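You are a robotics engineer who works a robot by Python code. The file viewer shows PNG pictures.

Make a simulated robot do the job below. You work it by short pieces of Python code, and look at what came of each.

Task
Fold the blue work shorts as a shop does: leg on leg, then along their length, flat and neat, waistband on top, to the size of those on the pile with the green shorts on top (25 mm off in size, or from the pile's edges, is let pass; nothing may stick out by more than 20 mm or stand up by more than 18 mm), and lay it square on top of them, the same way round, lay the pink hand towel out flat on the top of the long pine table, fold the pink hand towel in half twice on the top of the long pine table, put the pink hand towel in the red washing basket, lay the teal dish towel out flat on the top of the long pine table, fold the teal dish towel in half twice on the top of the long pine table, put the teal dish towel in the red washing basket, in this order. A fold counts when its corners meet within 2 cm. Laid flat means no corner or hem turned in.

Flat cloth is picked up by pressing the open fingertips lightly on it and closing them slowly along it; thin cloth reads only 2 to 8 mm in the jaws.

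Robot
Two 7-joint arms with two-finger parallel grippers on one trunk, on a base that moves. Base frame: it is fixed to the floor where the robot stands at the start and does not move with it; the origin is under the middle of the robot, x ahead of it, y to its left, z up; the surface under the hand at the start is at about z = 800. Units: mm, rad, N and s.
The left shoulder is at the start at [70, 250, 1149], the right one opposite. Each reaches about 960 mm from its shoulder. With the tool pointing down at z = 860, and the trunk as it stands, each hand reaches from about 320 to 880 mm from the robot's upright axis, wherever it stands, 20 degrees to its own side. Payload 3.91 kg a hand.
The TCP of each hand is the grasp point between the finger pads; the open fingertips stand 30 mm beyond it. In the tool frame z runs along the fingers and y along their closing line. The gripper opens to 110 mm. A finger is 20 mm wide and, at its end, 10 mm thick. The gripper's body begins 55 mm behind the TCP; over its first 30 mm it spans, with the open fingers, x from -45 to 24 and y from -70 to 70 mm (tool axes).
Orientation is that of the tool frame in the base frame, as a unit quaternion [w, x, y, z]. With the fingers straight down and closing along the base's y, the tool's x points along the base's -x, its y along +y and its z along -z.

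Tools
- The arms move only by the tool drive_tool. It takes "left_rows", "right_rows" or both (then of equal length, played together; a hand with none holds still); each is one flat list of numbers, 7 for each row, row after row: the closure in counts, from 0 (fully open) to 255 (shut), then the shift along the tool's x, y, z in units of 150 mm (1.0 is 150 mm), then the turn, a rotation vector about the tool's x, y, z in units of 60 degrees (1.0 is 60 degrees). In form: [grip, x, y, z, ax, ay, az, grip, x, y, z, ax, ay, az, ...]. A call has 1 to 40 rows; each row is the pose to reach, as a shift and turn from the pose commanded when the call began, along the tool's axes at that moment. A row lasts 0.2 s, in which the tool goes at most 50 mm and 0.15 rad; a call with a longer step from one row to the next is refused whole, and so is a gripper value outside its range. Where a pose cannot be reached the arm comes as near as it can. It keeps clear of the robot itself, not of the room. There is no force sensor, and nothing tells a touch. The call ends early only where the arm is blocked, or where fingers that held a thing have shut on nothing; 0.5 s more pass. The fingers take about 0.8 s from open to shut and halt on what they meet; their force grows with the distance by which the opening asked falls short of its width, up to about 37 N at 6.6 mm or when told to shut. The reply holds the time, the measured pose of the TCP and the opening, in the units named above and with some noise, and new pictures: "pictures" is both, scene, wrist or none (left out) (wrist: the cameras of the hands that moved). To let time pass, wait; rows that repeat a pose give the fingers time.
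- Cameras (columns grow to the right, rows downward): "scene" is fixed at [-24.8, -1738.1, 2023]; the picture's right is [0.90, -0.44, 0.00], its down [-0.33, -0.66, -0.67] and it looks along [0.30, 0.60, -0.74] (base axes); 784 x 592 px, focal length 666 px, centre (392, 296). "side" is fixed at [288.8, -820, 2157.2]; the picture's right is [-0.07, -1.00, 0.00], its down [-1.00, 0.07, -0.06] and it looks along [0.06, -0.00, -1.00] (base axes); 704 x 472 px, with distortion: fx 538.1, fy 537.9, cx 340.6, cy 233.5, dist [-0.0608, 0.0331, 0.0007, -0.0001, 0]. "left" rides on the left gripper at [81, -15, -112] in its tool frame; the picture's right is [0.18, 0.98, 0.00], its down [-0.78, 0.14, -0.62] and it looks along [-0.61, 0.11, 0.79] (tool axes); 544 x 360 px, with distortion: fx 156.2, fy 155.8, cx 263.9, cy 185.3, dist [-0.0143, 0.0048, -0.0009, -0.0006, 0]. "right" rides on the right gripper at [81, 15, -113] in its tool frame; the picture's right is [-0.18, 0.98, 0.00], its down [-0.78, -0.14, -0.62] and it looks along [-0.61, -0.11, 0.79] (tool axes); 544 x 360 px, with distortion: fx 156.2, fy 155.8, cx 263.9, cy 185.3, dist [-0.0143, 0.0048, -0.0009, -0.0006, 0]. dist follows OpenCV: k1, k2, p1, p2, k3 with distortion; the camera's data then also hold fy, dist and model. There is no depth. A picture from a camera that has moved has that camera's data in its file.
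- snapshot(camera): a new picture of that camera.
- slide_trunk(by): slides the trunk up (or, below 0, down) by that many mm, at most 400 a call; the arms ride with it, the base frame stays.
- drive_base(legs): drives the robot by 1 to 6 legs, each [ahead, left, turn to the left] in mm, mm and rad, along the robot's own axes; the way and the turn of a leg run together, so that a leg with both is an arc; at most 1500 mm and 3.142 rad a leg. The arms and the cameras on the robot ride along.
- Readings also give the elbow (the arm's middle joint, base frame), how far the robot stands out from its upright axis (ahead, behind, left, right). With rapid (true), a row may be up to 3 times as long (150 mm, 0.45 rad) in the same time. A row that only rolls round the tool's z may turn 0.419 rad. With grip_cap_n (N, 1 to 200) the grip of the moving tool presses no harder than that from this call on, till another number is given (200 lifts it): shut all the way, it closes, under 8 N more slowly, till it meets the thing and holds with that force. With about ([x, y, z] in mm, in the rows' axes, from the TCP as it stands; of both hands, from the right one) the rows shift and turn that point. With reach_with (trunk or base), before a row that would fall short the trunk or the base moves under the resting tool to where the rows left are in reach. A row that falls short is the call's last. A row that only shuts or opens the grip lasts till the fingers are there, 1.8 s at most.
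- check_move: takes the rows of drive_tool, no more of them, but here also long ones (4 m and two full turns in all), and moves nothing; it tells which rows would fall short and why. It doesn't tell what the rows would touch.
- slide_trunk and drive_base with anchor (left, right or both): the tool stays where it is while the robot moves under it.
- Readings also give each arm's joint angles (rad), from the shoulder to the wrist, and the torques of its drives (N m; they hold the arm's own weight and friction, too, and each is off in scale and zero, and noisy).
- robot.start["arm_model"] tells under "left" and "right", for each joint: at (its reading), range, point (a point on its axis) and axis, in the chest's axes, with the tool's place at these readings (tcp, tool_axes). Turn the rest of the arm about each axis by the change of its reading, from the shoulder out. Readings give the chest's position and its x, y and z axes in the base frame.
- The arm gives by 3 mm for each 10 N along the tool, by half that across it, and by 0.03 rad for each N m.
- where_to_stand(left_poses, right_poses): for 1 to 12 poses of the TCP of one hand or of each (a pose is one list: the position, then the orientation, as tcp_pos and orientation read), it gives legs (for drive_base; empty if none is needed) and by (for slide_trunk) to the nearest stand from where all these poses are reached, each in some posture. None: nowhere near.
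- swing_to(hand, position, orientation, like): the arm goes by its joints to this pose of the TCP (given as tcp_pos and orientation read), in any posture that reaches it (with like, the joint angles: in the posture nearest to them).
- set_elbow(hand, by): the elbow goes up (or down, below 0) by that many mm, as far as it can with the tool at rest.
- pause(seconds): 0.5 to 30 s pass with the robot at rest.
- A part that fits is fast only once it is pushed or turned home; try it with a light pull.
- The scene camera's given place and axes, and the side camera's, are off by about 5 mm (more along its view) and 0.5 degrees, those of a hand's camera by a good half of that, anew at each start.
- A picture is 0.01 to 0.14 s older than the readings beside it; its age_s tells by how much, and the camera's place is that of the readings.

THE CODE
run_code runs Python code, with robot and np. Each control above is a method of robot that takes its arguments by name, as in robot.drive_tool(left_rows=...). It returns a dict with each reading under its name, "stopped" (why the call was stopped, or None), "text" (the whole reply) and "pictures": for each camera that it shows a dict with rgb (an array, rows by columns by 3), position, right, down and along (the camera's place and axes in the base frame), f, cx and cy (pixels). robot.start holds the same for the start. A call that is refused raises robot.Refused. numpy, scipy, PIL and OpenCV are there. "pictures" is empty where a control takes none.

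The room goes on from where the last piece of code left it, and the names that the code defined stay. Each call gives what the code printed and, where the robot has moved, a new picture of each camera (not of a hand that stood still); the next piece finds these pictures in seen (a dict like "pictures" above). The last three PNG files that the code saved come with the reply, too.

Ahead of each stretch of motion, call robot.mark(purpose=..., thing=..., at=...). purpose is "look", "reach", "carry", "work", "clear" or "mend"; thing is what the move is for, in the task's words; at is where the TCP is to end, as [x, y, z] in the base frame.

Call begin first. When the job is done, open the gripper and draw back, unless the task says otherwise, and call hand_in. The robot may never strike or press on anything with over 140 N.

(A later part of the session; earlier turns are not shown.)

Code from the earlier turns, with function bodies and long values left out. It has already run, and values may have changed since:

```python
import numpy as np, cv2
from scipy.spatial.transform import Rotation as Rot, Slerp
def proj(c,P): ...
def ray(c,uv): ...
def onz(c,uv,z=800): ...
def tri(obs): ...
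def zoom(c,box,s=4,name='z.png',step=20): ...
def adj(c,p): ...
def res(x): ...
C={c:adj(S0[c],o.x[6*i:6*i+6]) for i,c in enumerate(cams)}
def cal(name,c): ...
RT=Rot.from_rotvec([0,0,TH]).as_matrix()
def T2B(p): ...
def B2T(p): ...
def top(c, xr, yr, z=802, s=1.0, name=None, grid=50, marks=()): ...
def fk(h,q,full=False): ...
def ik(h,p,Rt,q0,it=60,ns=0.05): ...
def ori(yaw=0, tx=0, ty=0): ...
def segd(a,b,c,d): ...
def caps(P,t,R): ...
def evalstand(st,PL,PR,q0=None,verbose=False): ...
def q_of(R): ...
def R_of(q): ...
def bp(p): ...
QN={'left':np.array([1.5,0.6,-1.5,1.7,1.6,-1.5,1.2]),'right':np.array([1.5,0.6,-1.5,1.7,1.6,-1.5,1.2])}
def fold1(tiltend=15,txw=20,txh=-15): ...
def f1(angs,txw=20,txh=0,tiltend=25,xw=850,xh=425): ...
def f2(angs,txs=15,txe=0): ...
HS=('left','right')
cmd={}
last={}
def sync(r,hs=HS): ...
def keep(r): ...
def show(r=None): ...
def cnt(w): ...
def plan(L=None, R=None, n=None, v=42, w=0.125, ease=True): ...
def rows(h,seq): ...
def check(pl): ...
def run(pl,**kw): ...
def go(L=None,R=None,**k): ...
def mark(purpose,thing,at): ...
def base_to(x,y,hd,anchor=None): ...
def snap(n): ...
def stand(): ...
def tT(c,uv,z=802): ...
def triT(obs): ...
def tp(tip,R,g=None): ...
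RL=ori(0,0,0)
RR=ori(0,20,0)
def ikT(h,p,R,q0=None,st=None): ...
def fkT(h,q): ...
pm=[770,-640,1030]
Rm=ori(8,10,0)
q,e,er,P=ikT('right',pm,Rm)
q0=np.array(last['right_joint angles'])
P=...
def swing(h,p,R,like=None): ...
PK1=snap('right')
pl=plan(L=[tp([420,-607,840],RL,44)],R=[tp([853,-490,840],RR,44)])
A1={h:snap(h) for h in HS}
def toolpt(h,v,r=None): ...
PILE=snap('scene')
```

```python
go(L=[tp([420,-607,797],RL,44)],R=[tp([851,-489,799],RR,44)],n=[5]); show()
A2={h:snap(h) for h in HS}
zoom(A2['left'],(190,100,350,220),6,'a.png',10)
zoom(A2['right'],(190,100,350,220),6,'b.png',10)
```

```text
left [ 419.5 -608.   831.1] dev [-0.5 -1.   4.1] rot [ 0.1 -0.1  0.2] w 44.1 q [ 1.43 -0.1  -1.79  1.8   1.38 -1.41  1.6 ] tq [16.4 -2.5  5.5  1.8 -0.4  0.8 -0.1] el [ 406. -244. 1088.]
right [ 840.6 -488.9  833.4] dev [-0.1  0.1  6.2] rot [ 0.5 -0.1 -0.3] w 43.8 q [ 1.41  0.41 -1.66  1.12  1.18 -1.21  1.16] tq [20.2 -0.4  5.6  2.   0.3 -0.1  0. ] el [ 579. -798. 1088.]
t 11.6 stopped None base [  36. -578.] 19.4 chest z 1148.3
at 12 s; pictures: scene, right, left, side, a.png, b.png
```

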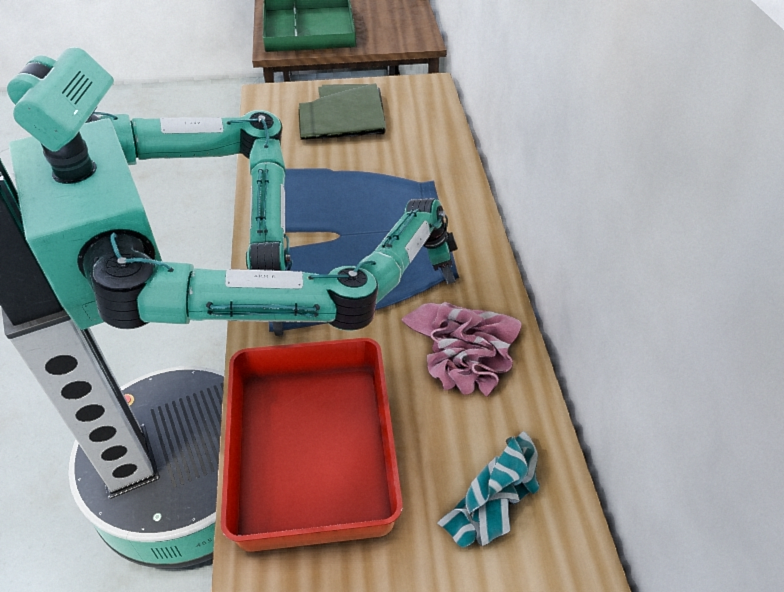

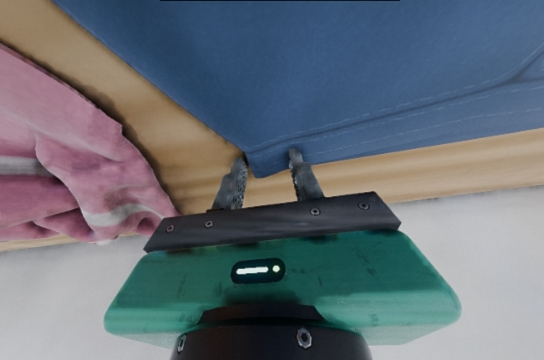

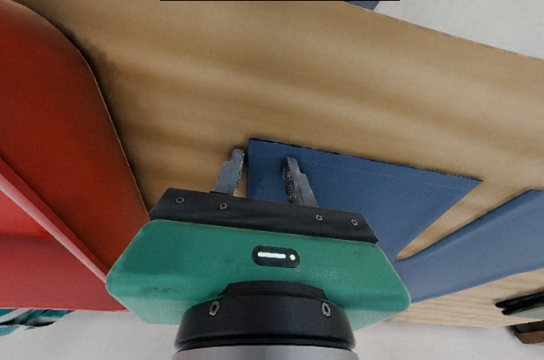

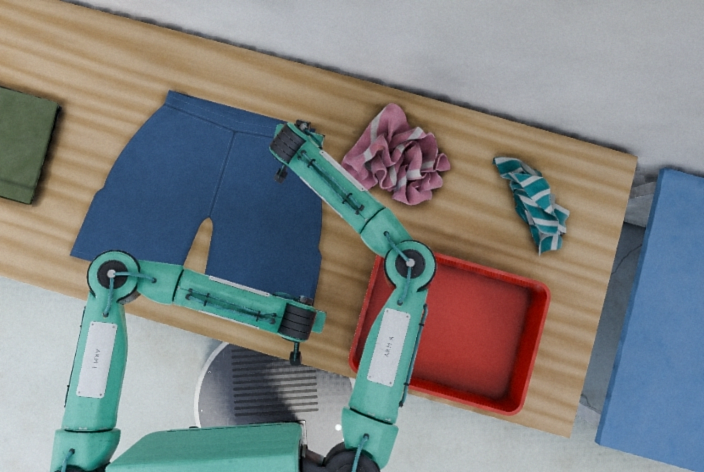

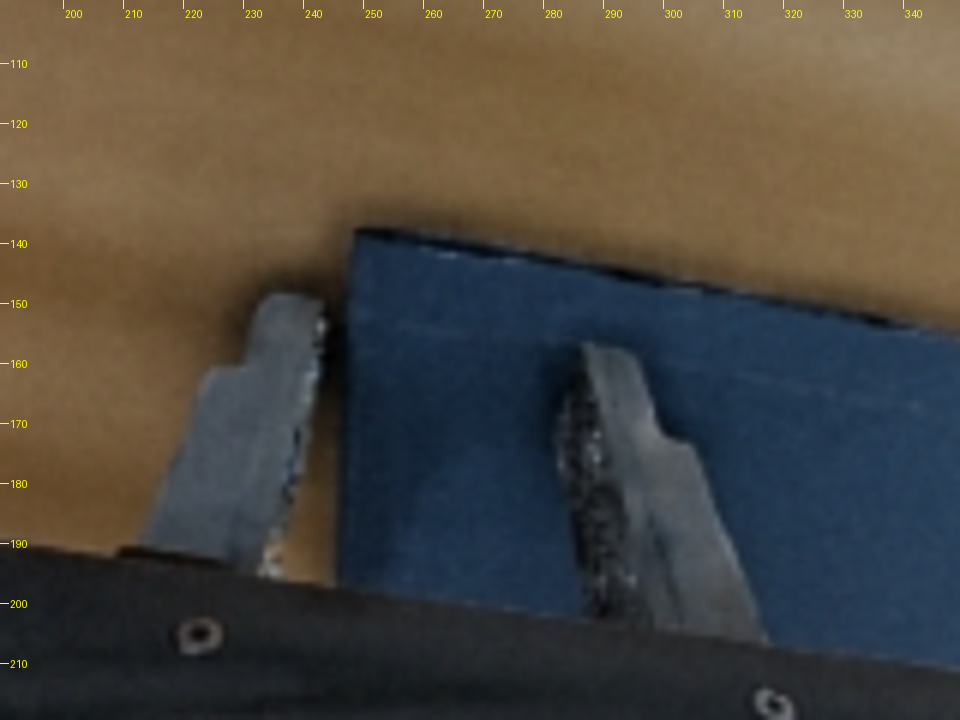

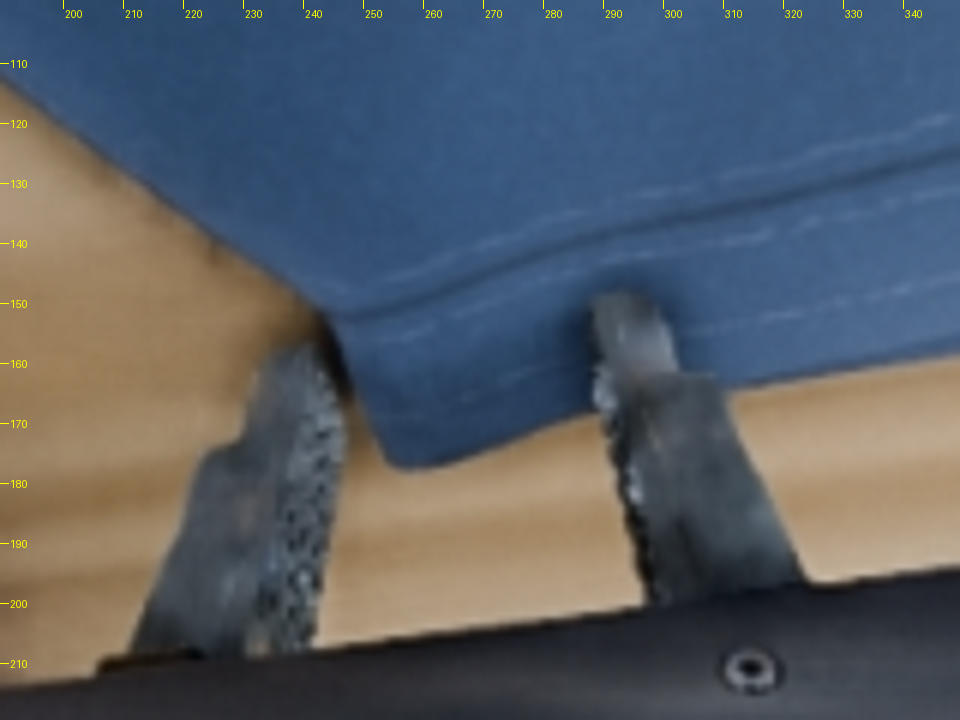

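```python
go(L=[tp([420,-592,799],RL,0),(None,)],R=[tp([851,-474,803],RR,0),(None,)],n=[8,2]); show()
A3={h:snap(h) for h in HS}
zoom(A3['left'],(190,100,350,220),6,'a.png',10)
zoom(A3['right'],(190,100,350,220),6,'b.png',10)
```

```text
left [ 419.7 -593.7  831.6] dev [-0.3 -1.7  2.6] rot [ 0.  -0.2  0.1] w 6.6 q [ 1.43 -0.06 -1.79  1.83  1.37 -1.4   1.59] tq [18.3 -0.7  5.9  1.9 -0.3  0.1 -0.1] el [ 403. -229. 1089.]
right [ 839.7 -474.3  834.2] dev [-1.  -0.3  3. ] rot [0.1 0.2 0. ] w 8.0 q [ 1.41  0.37 -1.65  1.09  1.18 -1.22  1.15] tq [23.9  1.   7.1  1.  -0.3  0.3  0.1] el [ 579. -783. 1087.]
t 18.8 stopped None base [  36. -578.] 19.4 chest z 1148.0
at 19 s; pictures: scene, right, left, side, a.png, b.png
```

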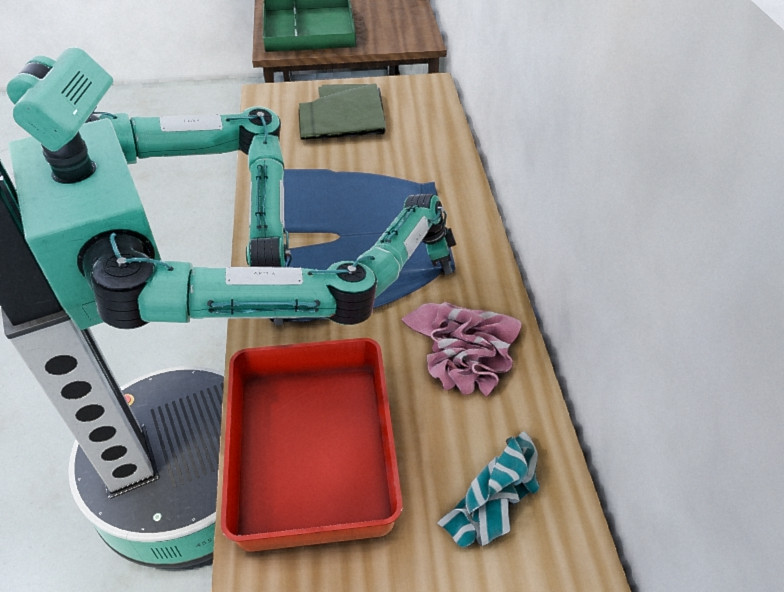

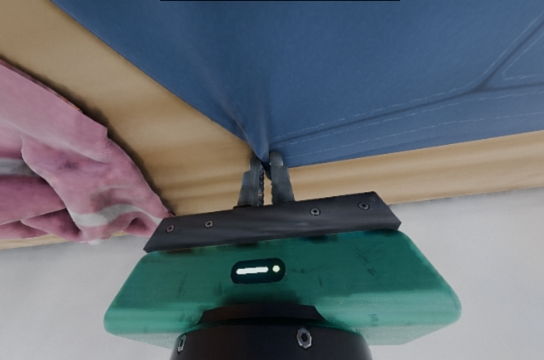

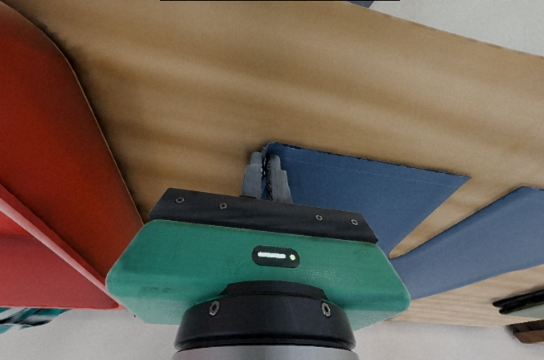

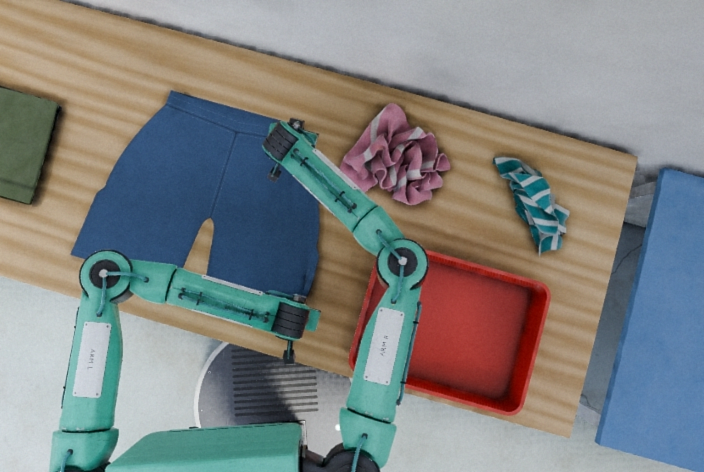

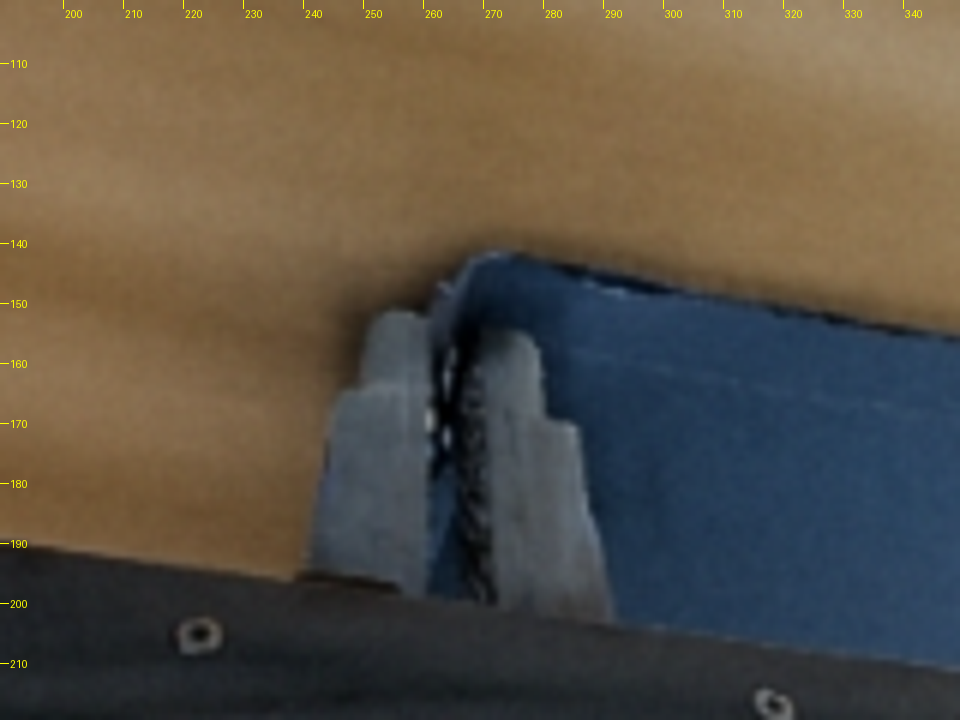

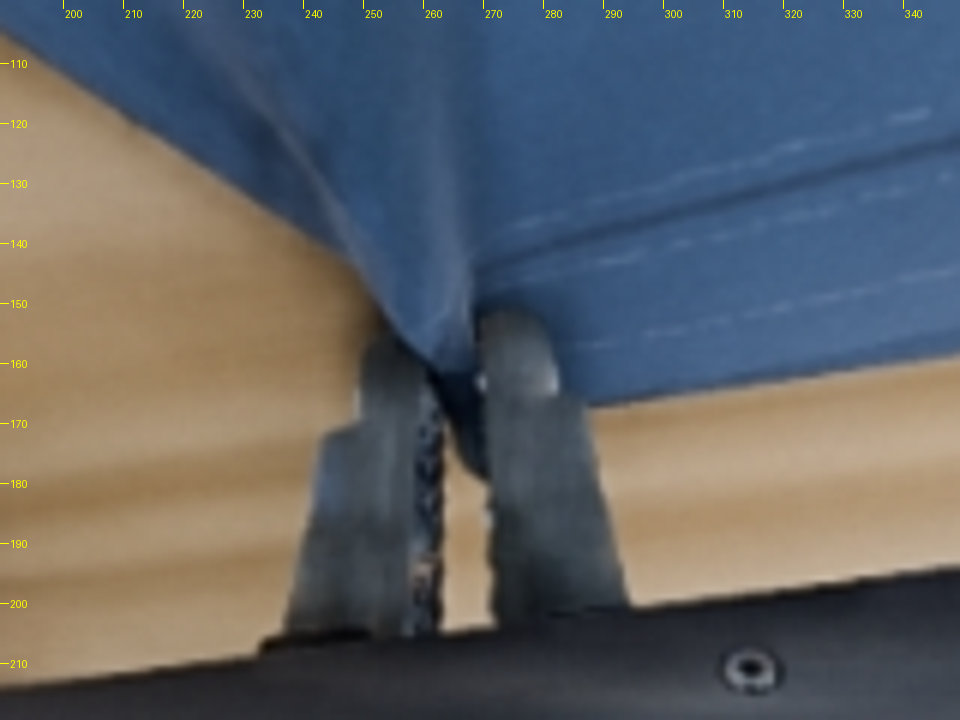

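```python
YC=-310
def arc(angs,tend=-40):
    L=[];R=[]
    for d in angs:
        a=np.radians(d); ty=tend*max(0,(d-90)/90)**0.8
        e=d/180
        L.append(tp([420,YC-280*np.cos(a),803+255*np.sin(a)+12*e],ori(0,0,ty)))
        R.append(tp([850,YC-162*np.cos(a),805+140*np.sin(a)+12*e],ori(0,20,ty)))
    return L,R
La,Ra=arc([15,30,45,60,75,90]); pl=plan(La,Ra,v=32); check(pl)
Lb,Rb_=arc([90,120,150,180]); L2,R2=f2([0,60,120,180])
for st in [(x,y,hd,1149) for x in(40,70) for y in (-290,-240,-190) for hd in(5,12,20)]:
    print(st,evalstand(st,Lb,Rb_,QN),evalstand(st,L2,R2,QN))
```

```text
check 15 rows: every row is in reach
(40, -290, 5, 1149) (205, 104, np.float64(0.02), 145) (0, 55, np.float64(0.13), 100)
(40, -290, 12, 1149) (82, 107, np.float64(0.06), 137) (0, 55, np.float64(0.16), 95)
(40, -290, 20, 1149) (20, 99, np.float64(0.05), 123) (55, 55, np.float64(0.07), 85)
(40, -240, 5, 1149) (141, 83, np.float64(0.02), 141) (0, 55, np.float64(0.14), 96)
(40, -240, 12, 1149) (27, 82, np.float64(0.02), 127) (0, 55, np.float64(0.07), 85)
(40, -240, 20, 1149) (0, 72, np.float64(0.23), 107) (100, 50, np.float64(0.02), 84)
(40, -190, 5, 1149) (76, 61, np.float64(0.02), 136) (0, 55, np.float64(0.07), 91)
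(40, -190, 12, 1149) (0, 59, np.float64(0.19), 120) (17, 53, np.float64(0.02), 85)
(40, -190, 20, 1149) (0, 46, np.float64(0.1), 106) (1338, 209, np.float64(0.02), 99)
(70, -290, 5, 1149) (178, 113, np.float64(0.02), 115) (0, 55, np.float64(0.05), 70)
(70, -290, 12, 1149) (90, 109, np.float64(0.02), 108) (0, 55, np.float64(0.11), 66)
(70, -290, 20, 1149) (0, 95, np.float64(0.18), 95) (0, 55, np.float64(0.02), 57)
(70, -240, 5, 1149) (148, 88, np.float64(0.02), 111) (0, 55, np.float64(0.09), 66)
(70, -240, 12, 1149) (4, 82, np.float64(0.02), 98) (5, 54, np.float64(0.02), 59)
(70, -240, 20, 1149) (0, 66, np.float64(0.23), 78) (79, 45, np.float64(0.02), 76)
(70, -190, 5, 1149) (52, 64, np.float64(0.02), 107) (8, 54, np.float64(0.02), 66)
(70, -190, 12, 1149) (0, 55, np.float64(0.18), 90) (54, 51, np.float64(0.02), 77)
(70, -190, 20, 1149) (0, 39, np.float64(0.11), 77) (1333, 210, np.float64(0.02), 93)
at 19 s; pictures: scene, side
```

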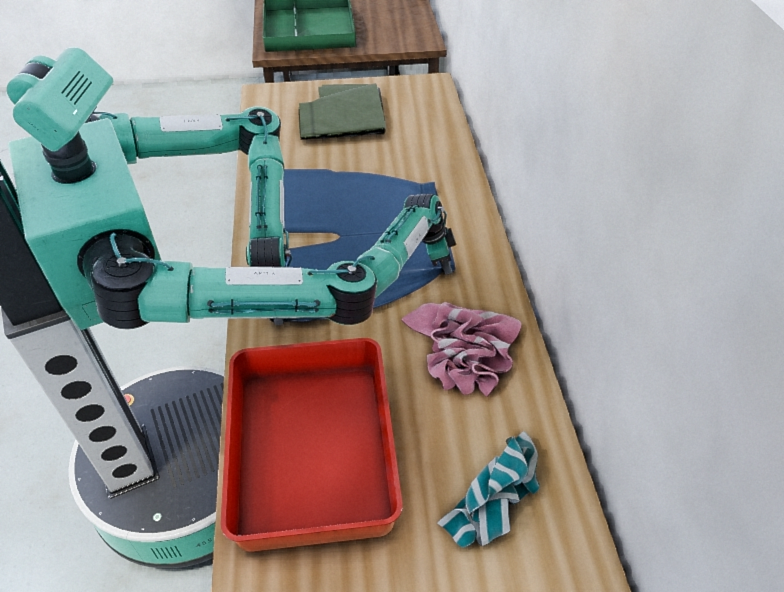

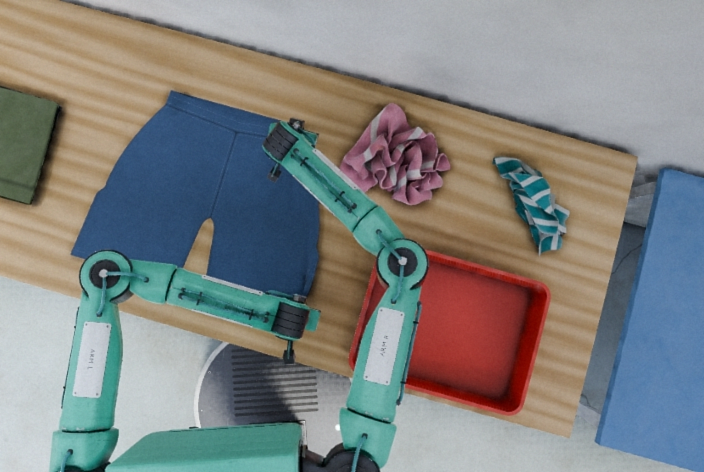

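```python
mark('work','blue work shorts',[420,-310,1088])
run(pl); show()
```

```text
left [ 418.5 -310.  1095.2] dev [-1.5  0.   1.2] rot [-0.1 -0.2  0.1] w 2.4 q [ 1.73  0.66 -1.36  2.1   1.84 -1.77  1.14] tq [19.5 -0.2  6.7 -1.8 -0.3  0.3 -0.1] el [ 244.    8. 1208.]
right [ 839.6 -309.1  979.5] dev [-0.1  0.9  0.3] rot [-0.2  0.1  0.1] w 7.7 q [ 1.58 -0.11 -1.55  0.49  1.27 -1.38  0.96] tq [30.1  1.4  4.8  0.5 -0.8  0.2  0. ] el [ 536. -598. 1156.]
t 23.0 stopped None base [  36. -578.] 19.4 chest z 1151.5
at 23 s; pictures: scene, right, left, side
```

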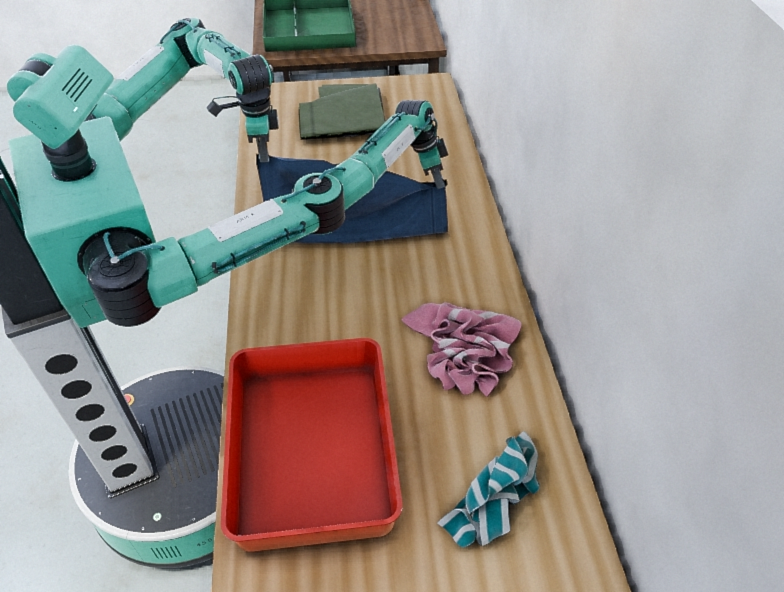

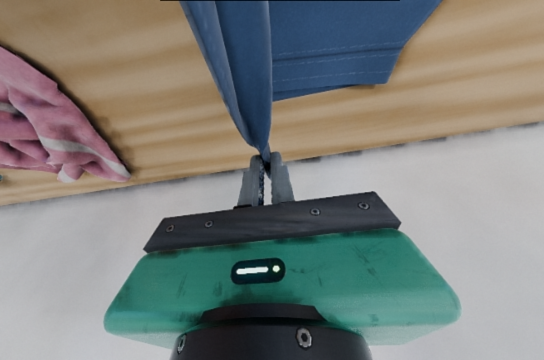

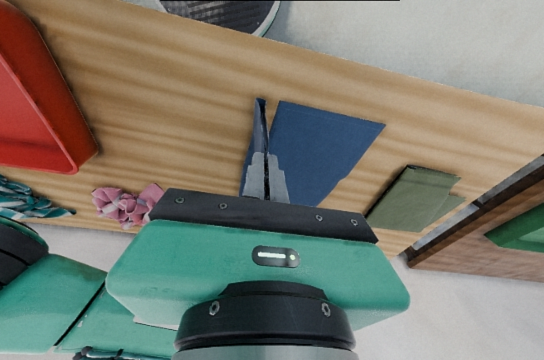

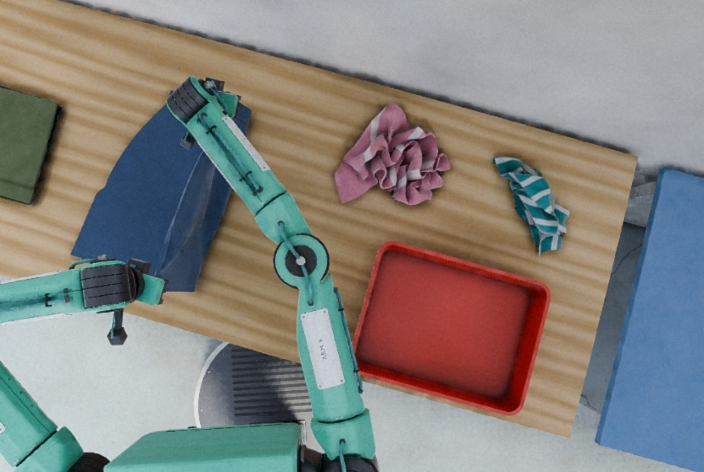

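```python
zoom(snap('scene'),(220,90,480,260),4,'a.png')
zoom(snap('left'),(200,70,400,220),6,'b.png',10)
top(snap('side'),(300,950),(-450,100),s=1.5,name='c.png')
```

```text
at 24 s; pictures: a.png, b.png, c.png
```

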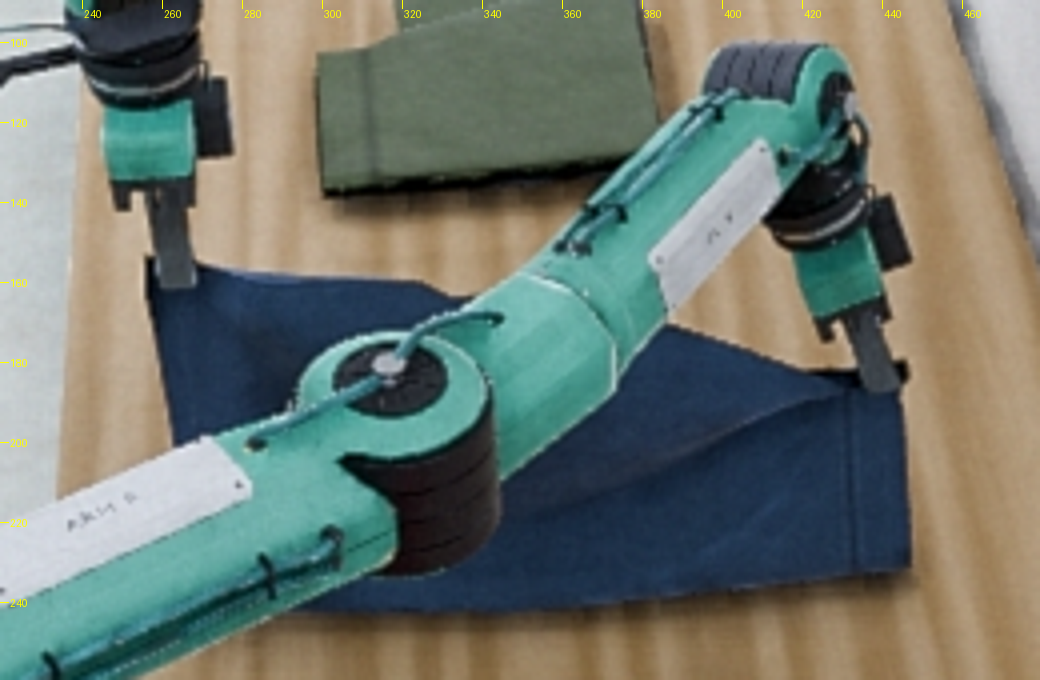

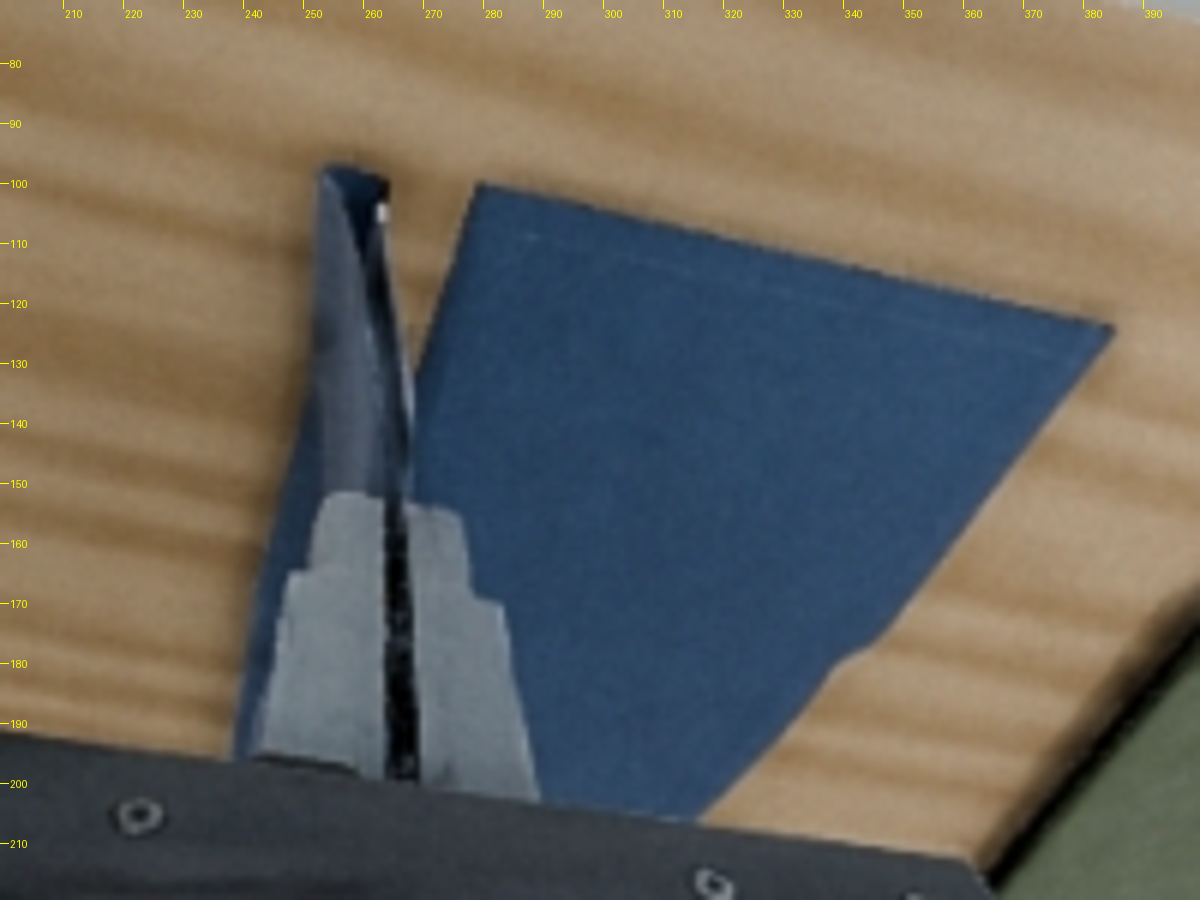

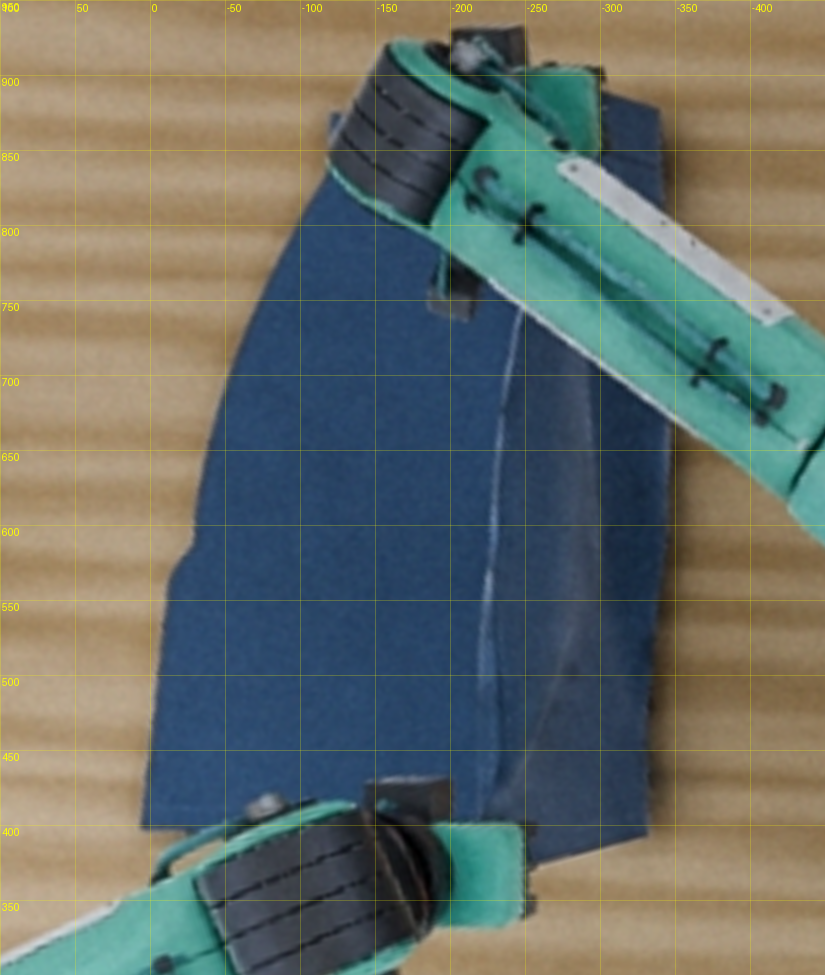

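```python
r=base_to(48,-215,13,anchor='both'); show(); print(r['text'][:300])
def arc2(angs,tend=-40):
    L=[];R=[]
    for d in angs:
        a=np.radians(d); e=max(0,(d-90)/90); ty=tend*e**0.8
        L.append(tp([420,YC-290*np.cos(a),809+255*np.sin(a)+14*e],ori(0,0,ty)))
        R.append(tp([850,YC-160*np.cos(a),811+140*np.sin(a)+14*e],ori(0,20,ty)))
    return L,R
La,Ra=arc2([105,120,135,150,165,172]); pl=plan(La,Ra,v=30); check(pl)
```

```text
left [ 418.8 -310.8 1094.5] dev [0. 0. 0.] rot [0. 0. 0.] w 2.4 q [ 1.84 -0.14 -1.41  1.76  1.85 -1.63  1.7 ] tq [18.9  4.4  8.2 -1.6 -0.3  0.4 -0.1] el [ 445.   59. 1259.]
right [ 838.9 -311.5  979.2] dev [0. 0. 0.] rot [0. 0. 0.] w 7.7 q [ 1.58  0.69 -1.56  1.41  1.29 -1.39  0.98] tq [24.6 -0.1 10.   1.  -0.6  0.3  0. ] el [ 538. -600. 1154.]
t 31.8 stopped None base [  45. -209.] 12.9 chest z 1149.2
time_s: 31.8
left_tcp_pos: [291.8, -432.3, 1094.5]
left_orientation: [0.0, 0.17, 0.985, -0.002]
left_gripper_width: 2.4
left_joint angles: [1.843, -0.14, -1.414, 1.763, 1.854, -1.627, 1.705]
left_joint torques: [18.9, 4.38, 8.23, -1.58, -0.3, 0.35, -0.14]
left_elbow: [439.1, -92.1, 1258.9]
right_tcp
check 15 rows: every row is in reach
at 32 s; pictures: scene, side
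```

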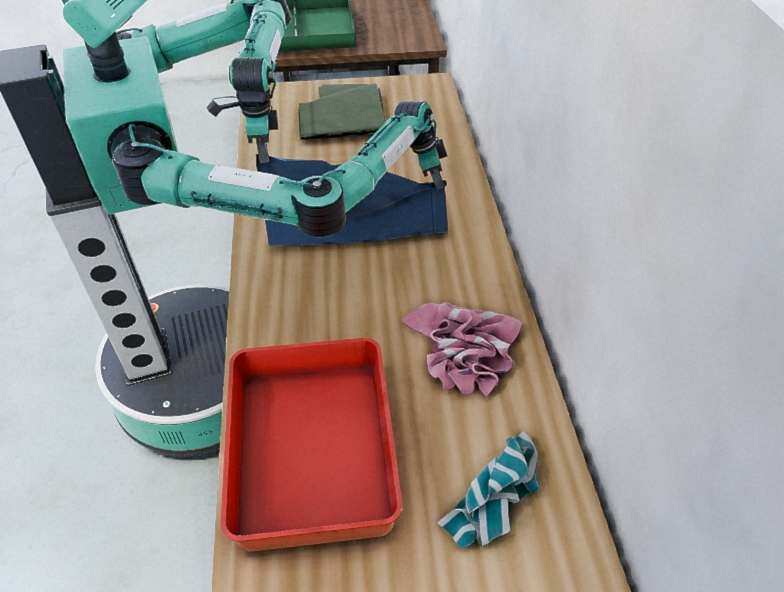

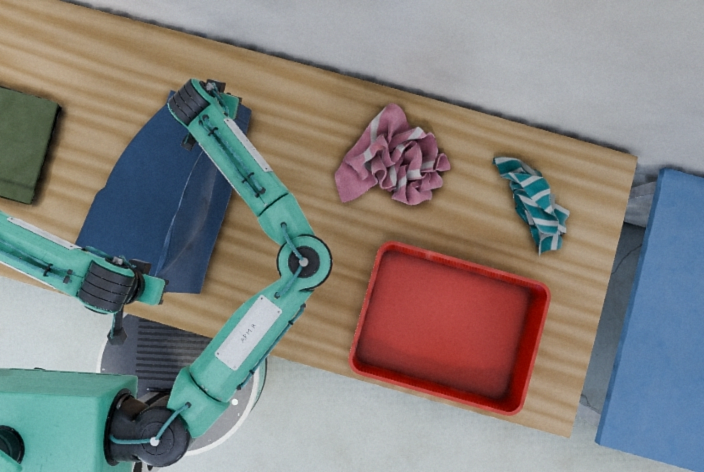

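```python
mark('work','blue work shorts',[420,0,845])
run(pl); show()
B1={h:snap(h) for h in HS}
zoom(B1['left'],(150,60,400,220),4,'a.png',10)
zoom(B1['right'],(150,60,400,220),4,'b.png',10)
zoom(snap('scene'),(240,100,480,260),4,'c.png')
```

```text
left [419.4  -2.2 881.4] dev [-0.6  2.5  0.2] rot [0.1 0.2 0.1] w 2.4 q [ 1.1   0.98 -1.38  2.22  1.63 -1.03  0.88] tq [15.3  5.1  6.8  3.7  0.1  0.7 -0. ] el [ 197.  410. 1045.]
right [ 841.2 -131.4  865.7] dev [0.8 2.4 0.2] rot [-0.1 -0.1  0.3] w 7.7 q [ 1.44 -0.1  -1.83  0.59  1.04 -1.66  0.96] tq [29.4 -0.1  4.6 -1.  -1.2 -0.1 -0. ] el [ 540. -294. 1095.]
t 36.1 stopped None base [  45. -209.] 12.9 chest z 1150.1
at 36 s; pictures: scene, right, left, side, a.png, b.png, c.png
```

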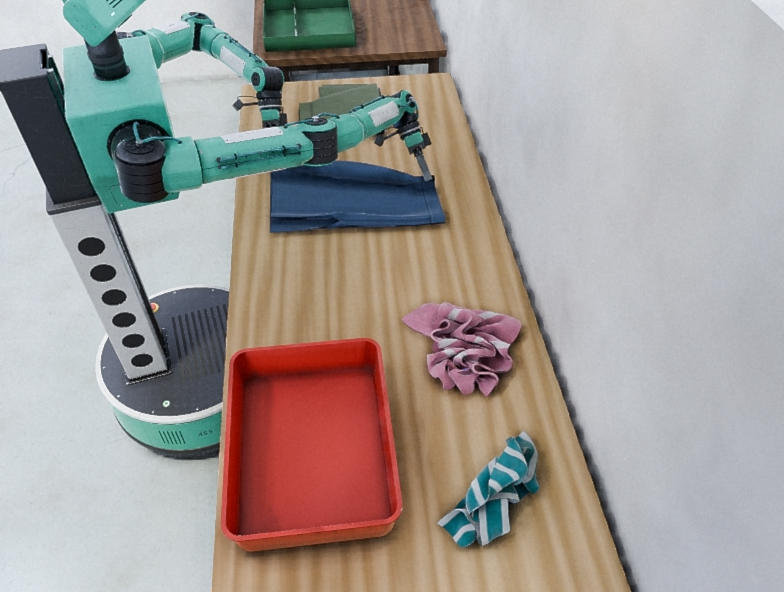

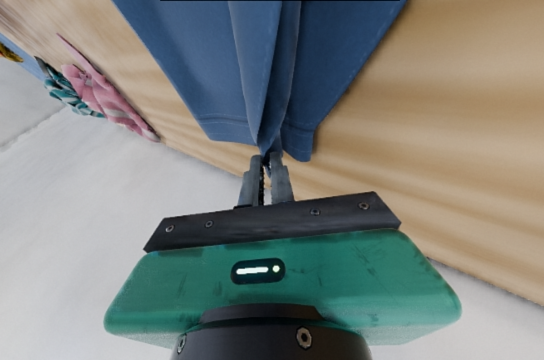

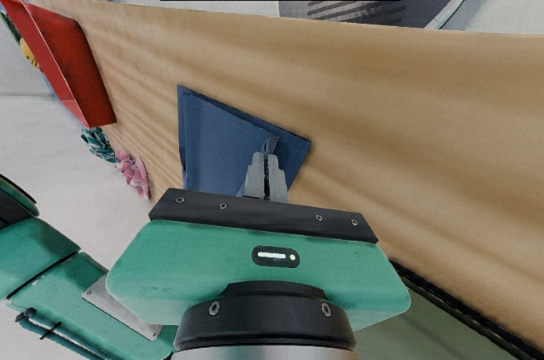

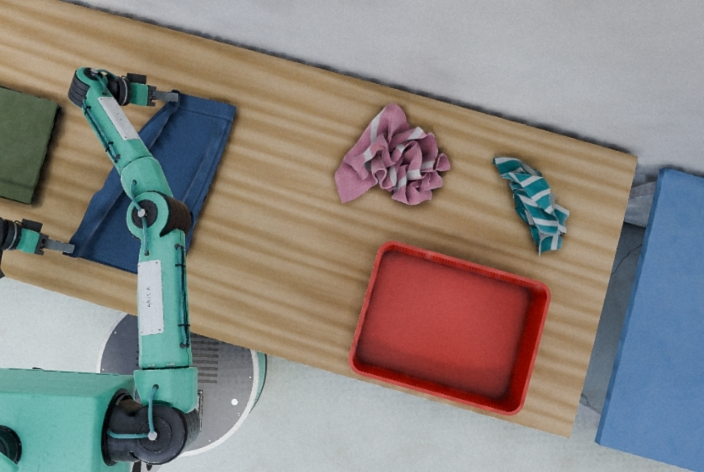

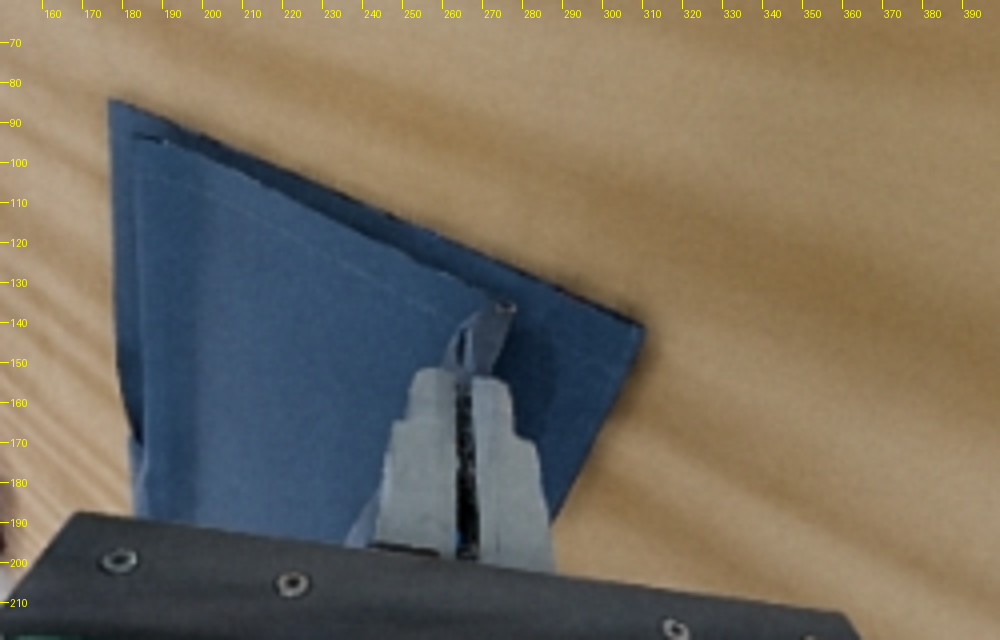

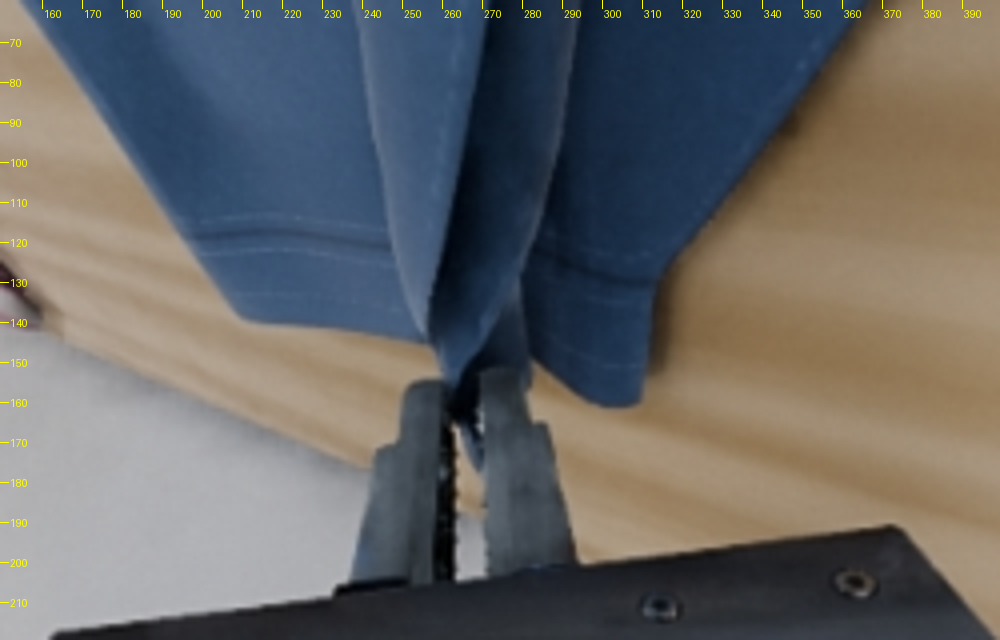

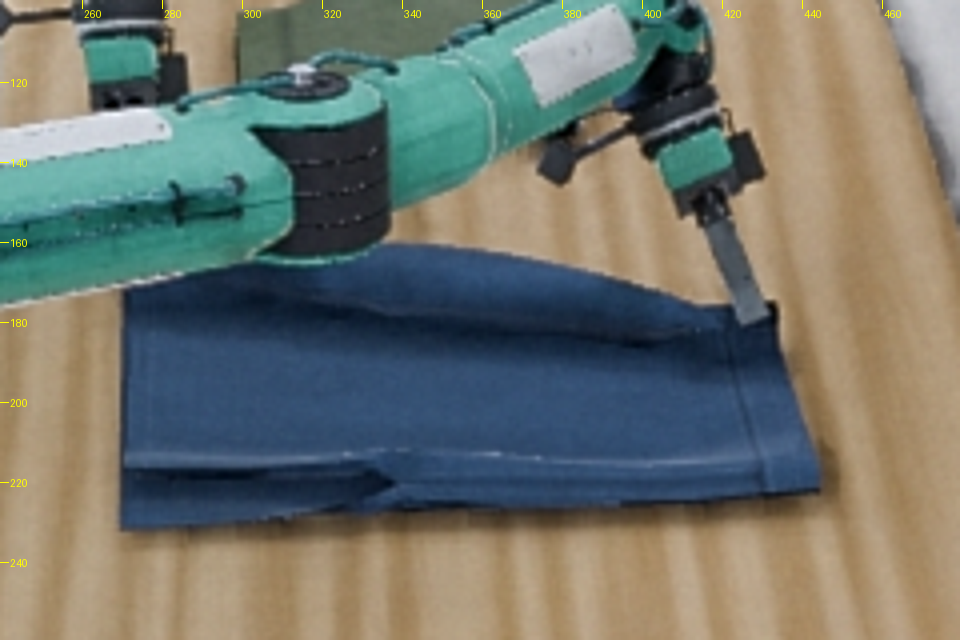

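```python
sd=snap('side');sc=snap('scene')
top(sd,(330,930),(-400,100),z=812,s=1.6,name='a.png')
top(sc,(330,930),(-400,100),z=808,s=1.6,name='b.png')
print('lower hem outer',tT(B1['left'],(310,140.5),806).round(1),'lower hem inner',tT(B1['left'],(176.5,84),802).round(1),'upper hem inner',[tT(B1['left'],(182.5,92.5),z).round(1) for z in(805,815)])
print('upper inner',triT([(B1['left'],(182.5,92.5)),(sc,(270,216.5))]))
print('lower waist',tT(B1['right'],(309,160.5),808).round(1),tT(B1['right'],(313.5,130),803).round(1),'fold',tT(B1['right'],(209.5,139),812).round(1))
zoom(B1['right'],(150,0,400,170),4,'c.png',10)
```

```text
lower hem outer [396.1   2.7 806. ] lower hem inner [ 395.1 -272.1  802. ] upper hem inner [array([ 404.1, -250.1,  805. ]), array([ 400.4, -232.7,  815. ])]
upper inner (array([ 400.2, -231.2,  815.8]), [array([0. , 0.1]), array([-0.,  0.])])
lower waist [ 875.1 -116.4  808. ] [ 834.9 -112.7  803. ] fold [ 886.9 -301.8  812. ]
at 36 s; pictures: a.png, b.png, c.png
```

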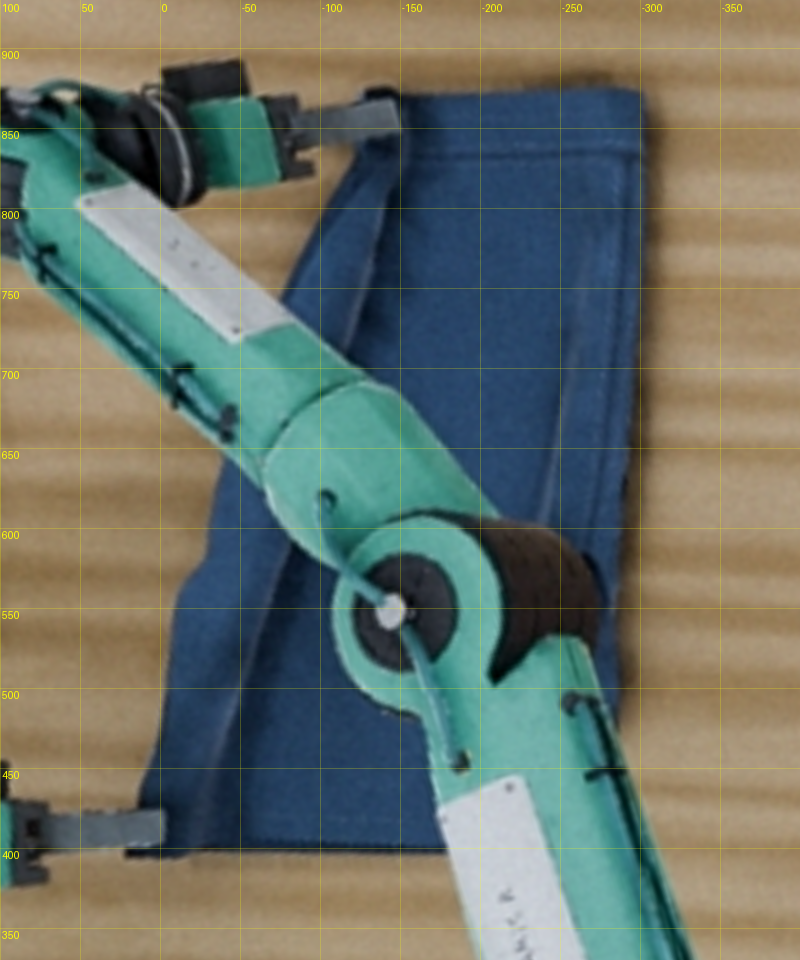

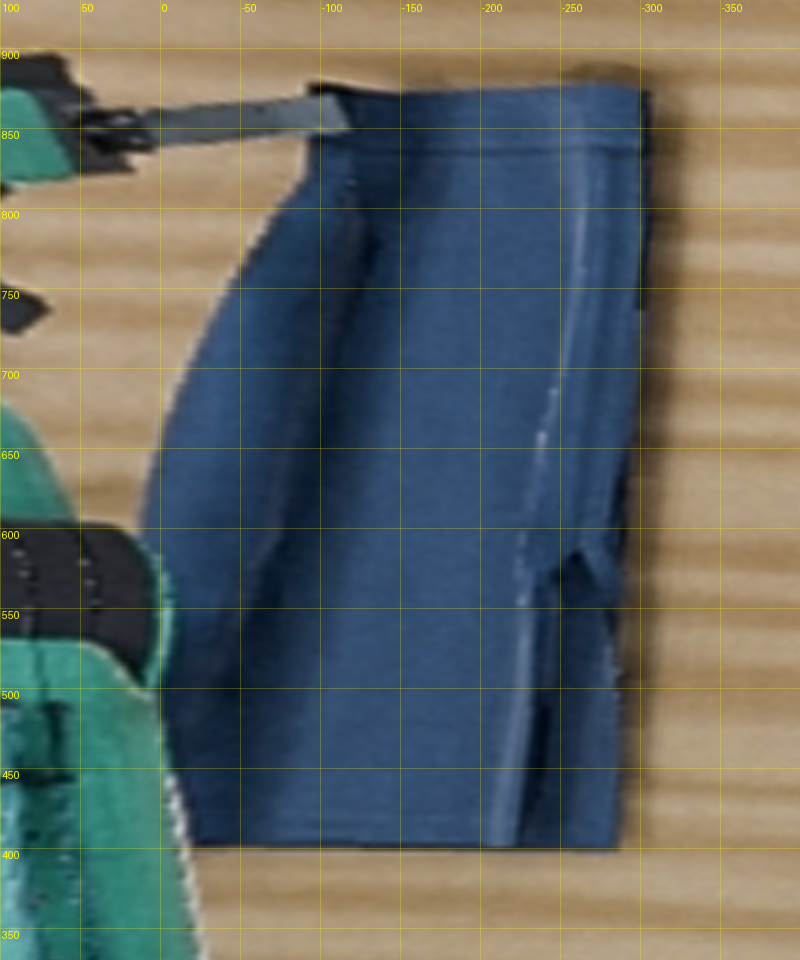

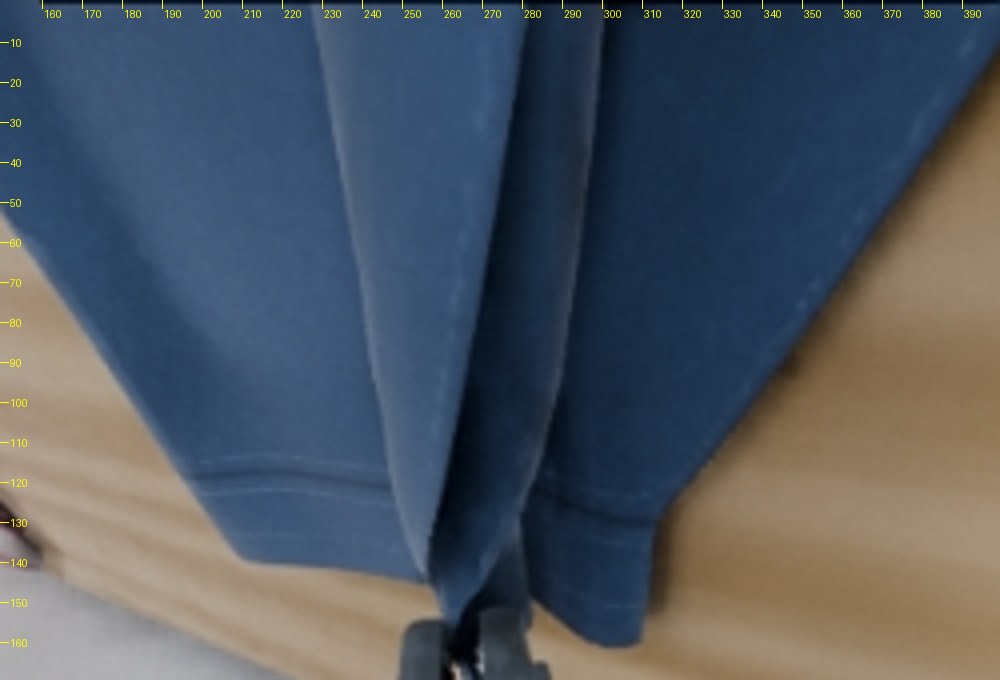

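```python
mark('mend','blue work shorts',[420,-292,1094])
La=[tp([420,-90,925],ori(0,0,-32)),tp([420,-200,1030],ori(0,0,-20)),tp([420,-298,1064],ori(0,0,-10))]
Ra=[tp([850,-180,865],ori(0,20,-32)),tp([850,-245,920],ori(0,20,-20)),tp([850,-298,950],ori(0,20,-10))]
pl=plan(La,Ra,v=34); r=check(pl)
if 'every row' in r['text']:
    run(pl); show()
    B2={h:snap(h) for h in HS}; sc=snap('scene'); sd=snap('side')
    zoom(sc,(220,90,480,260),4,'a.png')
    zoom(B2['left'],(200,70,400,220),6,'b.png',10)
    top(sd,(300,950),(-450,100),s=1.5,name='c.png')
```

```text
check 13 rows: every row is in reach
left [ 420.4 -292.8 1092.8] dev [ 0.4  0.  -0.7] rot [-0.   0.2  0.1] w 2.4 q [ 1.76 -0.03 -1.36  1.88  1.79 -1.53  1.71] tq [20.1  2.7  8.5 -1.5 -0.3  0.5 -0.1] el [ 448.  106. 1228.]
right [ 840.8 -292.6  978.2] dev [1.  0.3 0.5] rot [-0.1  0.  -0.1] w 7.7 q [ 1.62  0.58 -1.64  1.35  1.23 -1.5   1.01] tq [27.   0.  10.   0.6 -0.8  0.1  0. ] el [ 553. -559. 1166.]
t 39.7 stopped None base [  45. -209.] 12.9 chest z 1148.4
at 40 s; pictures: scene, right, left, side, a.png, b.png, c.png
```

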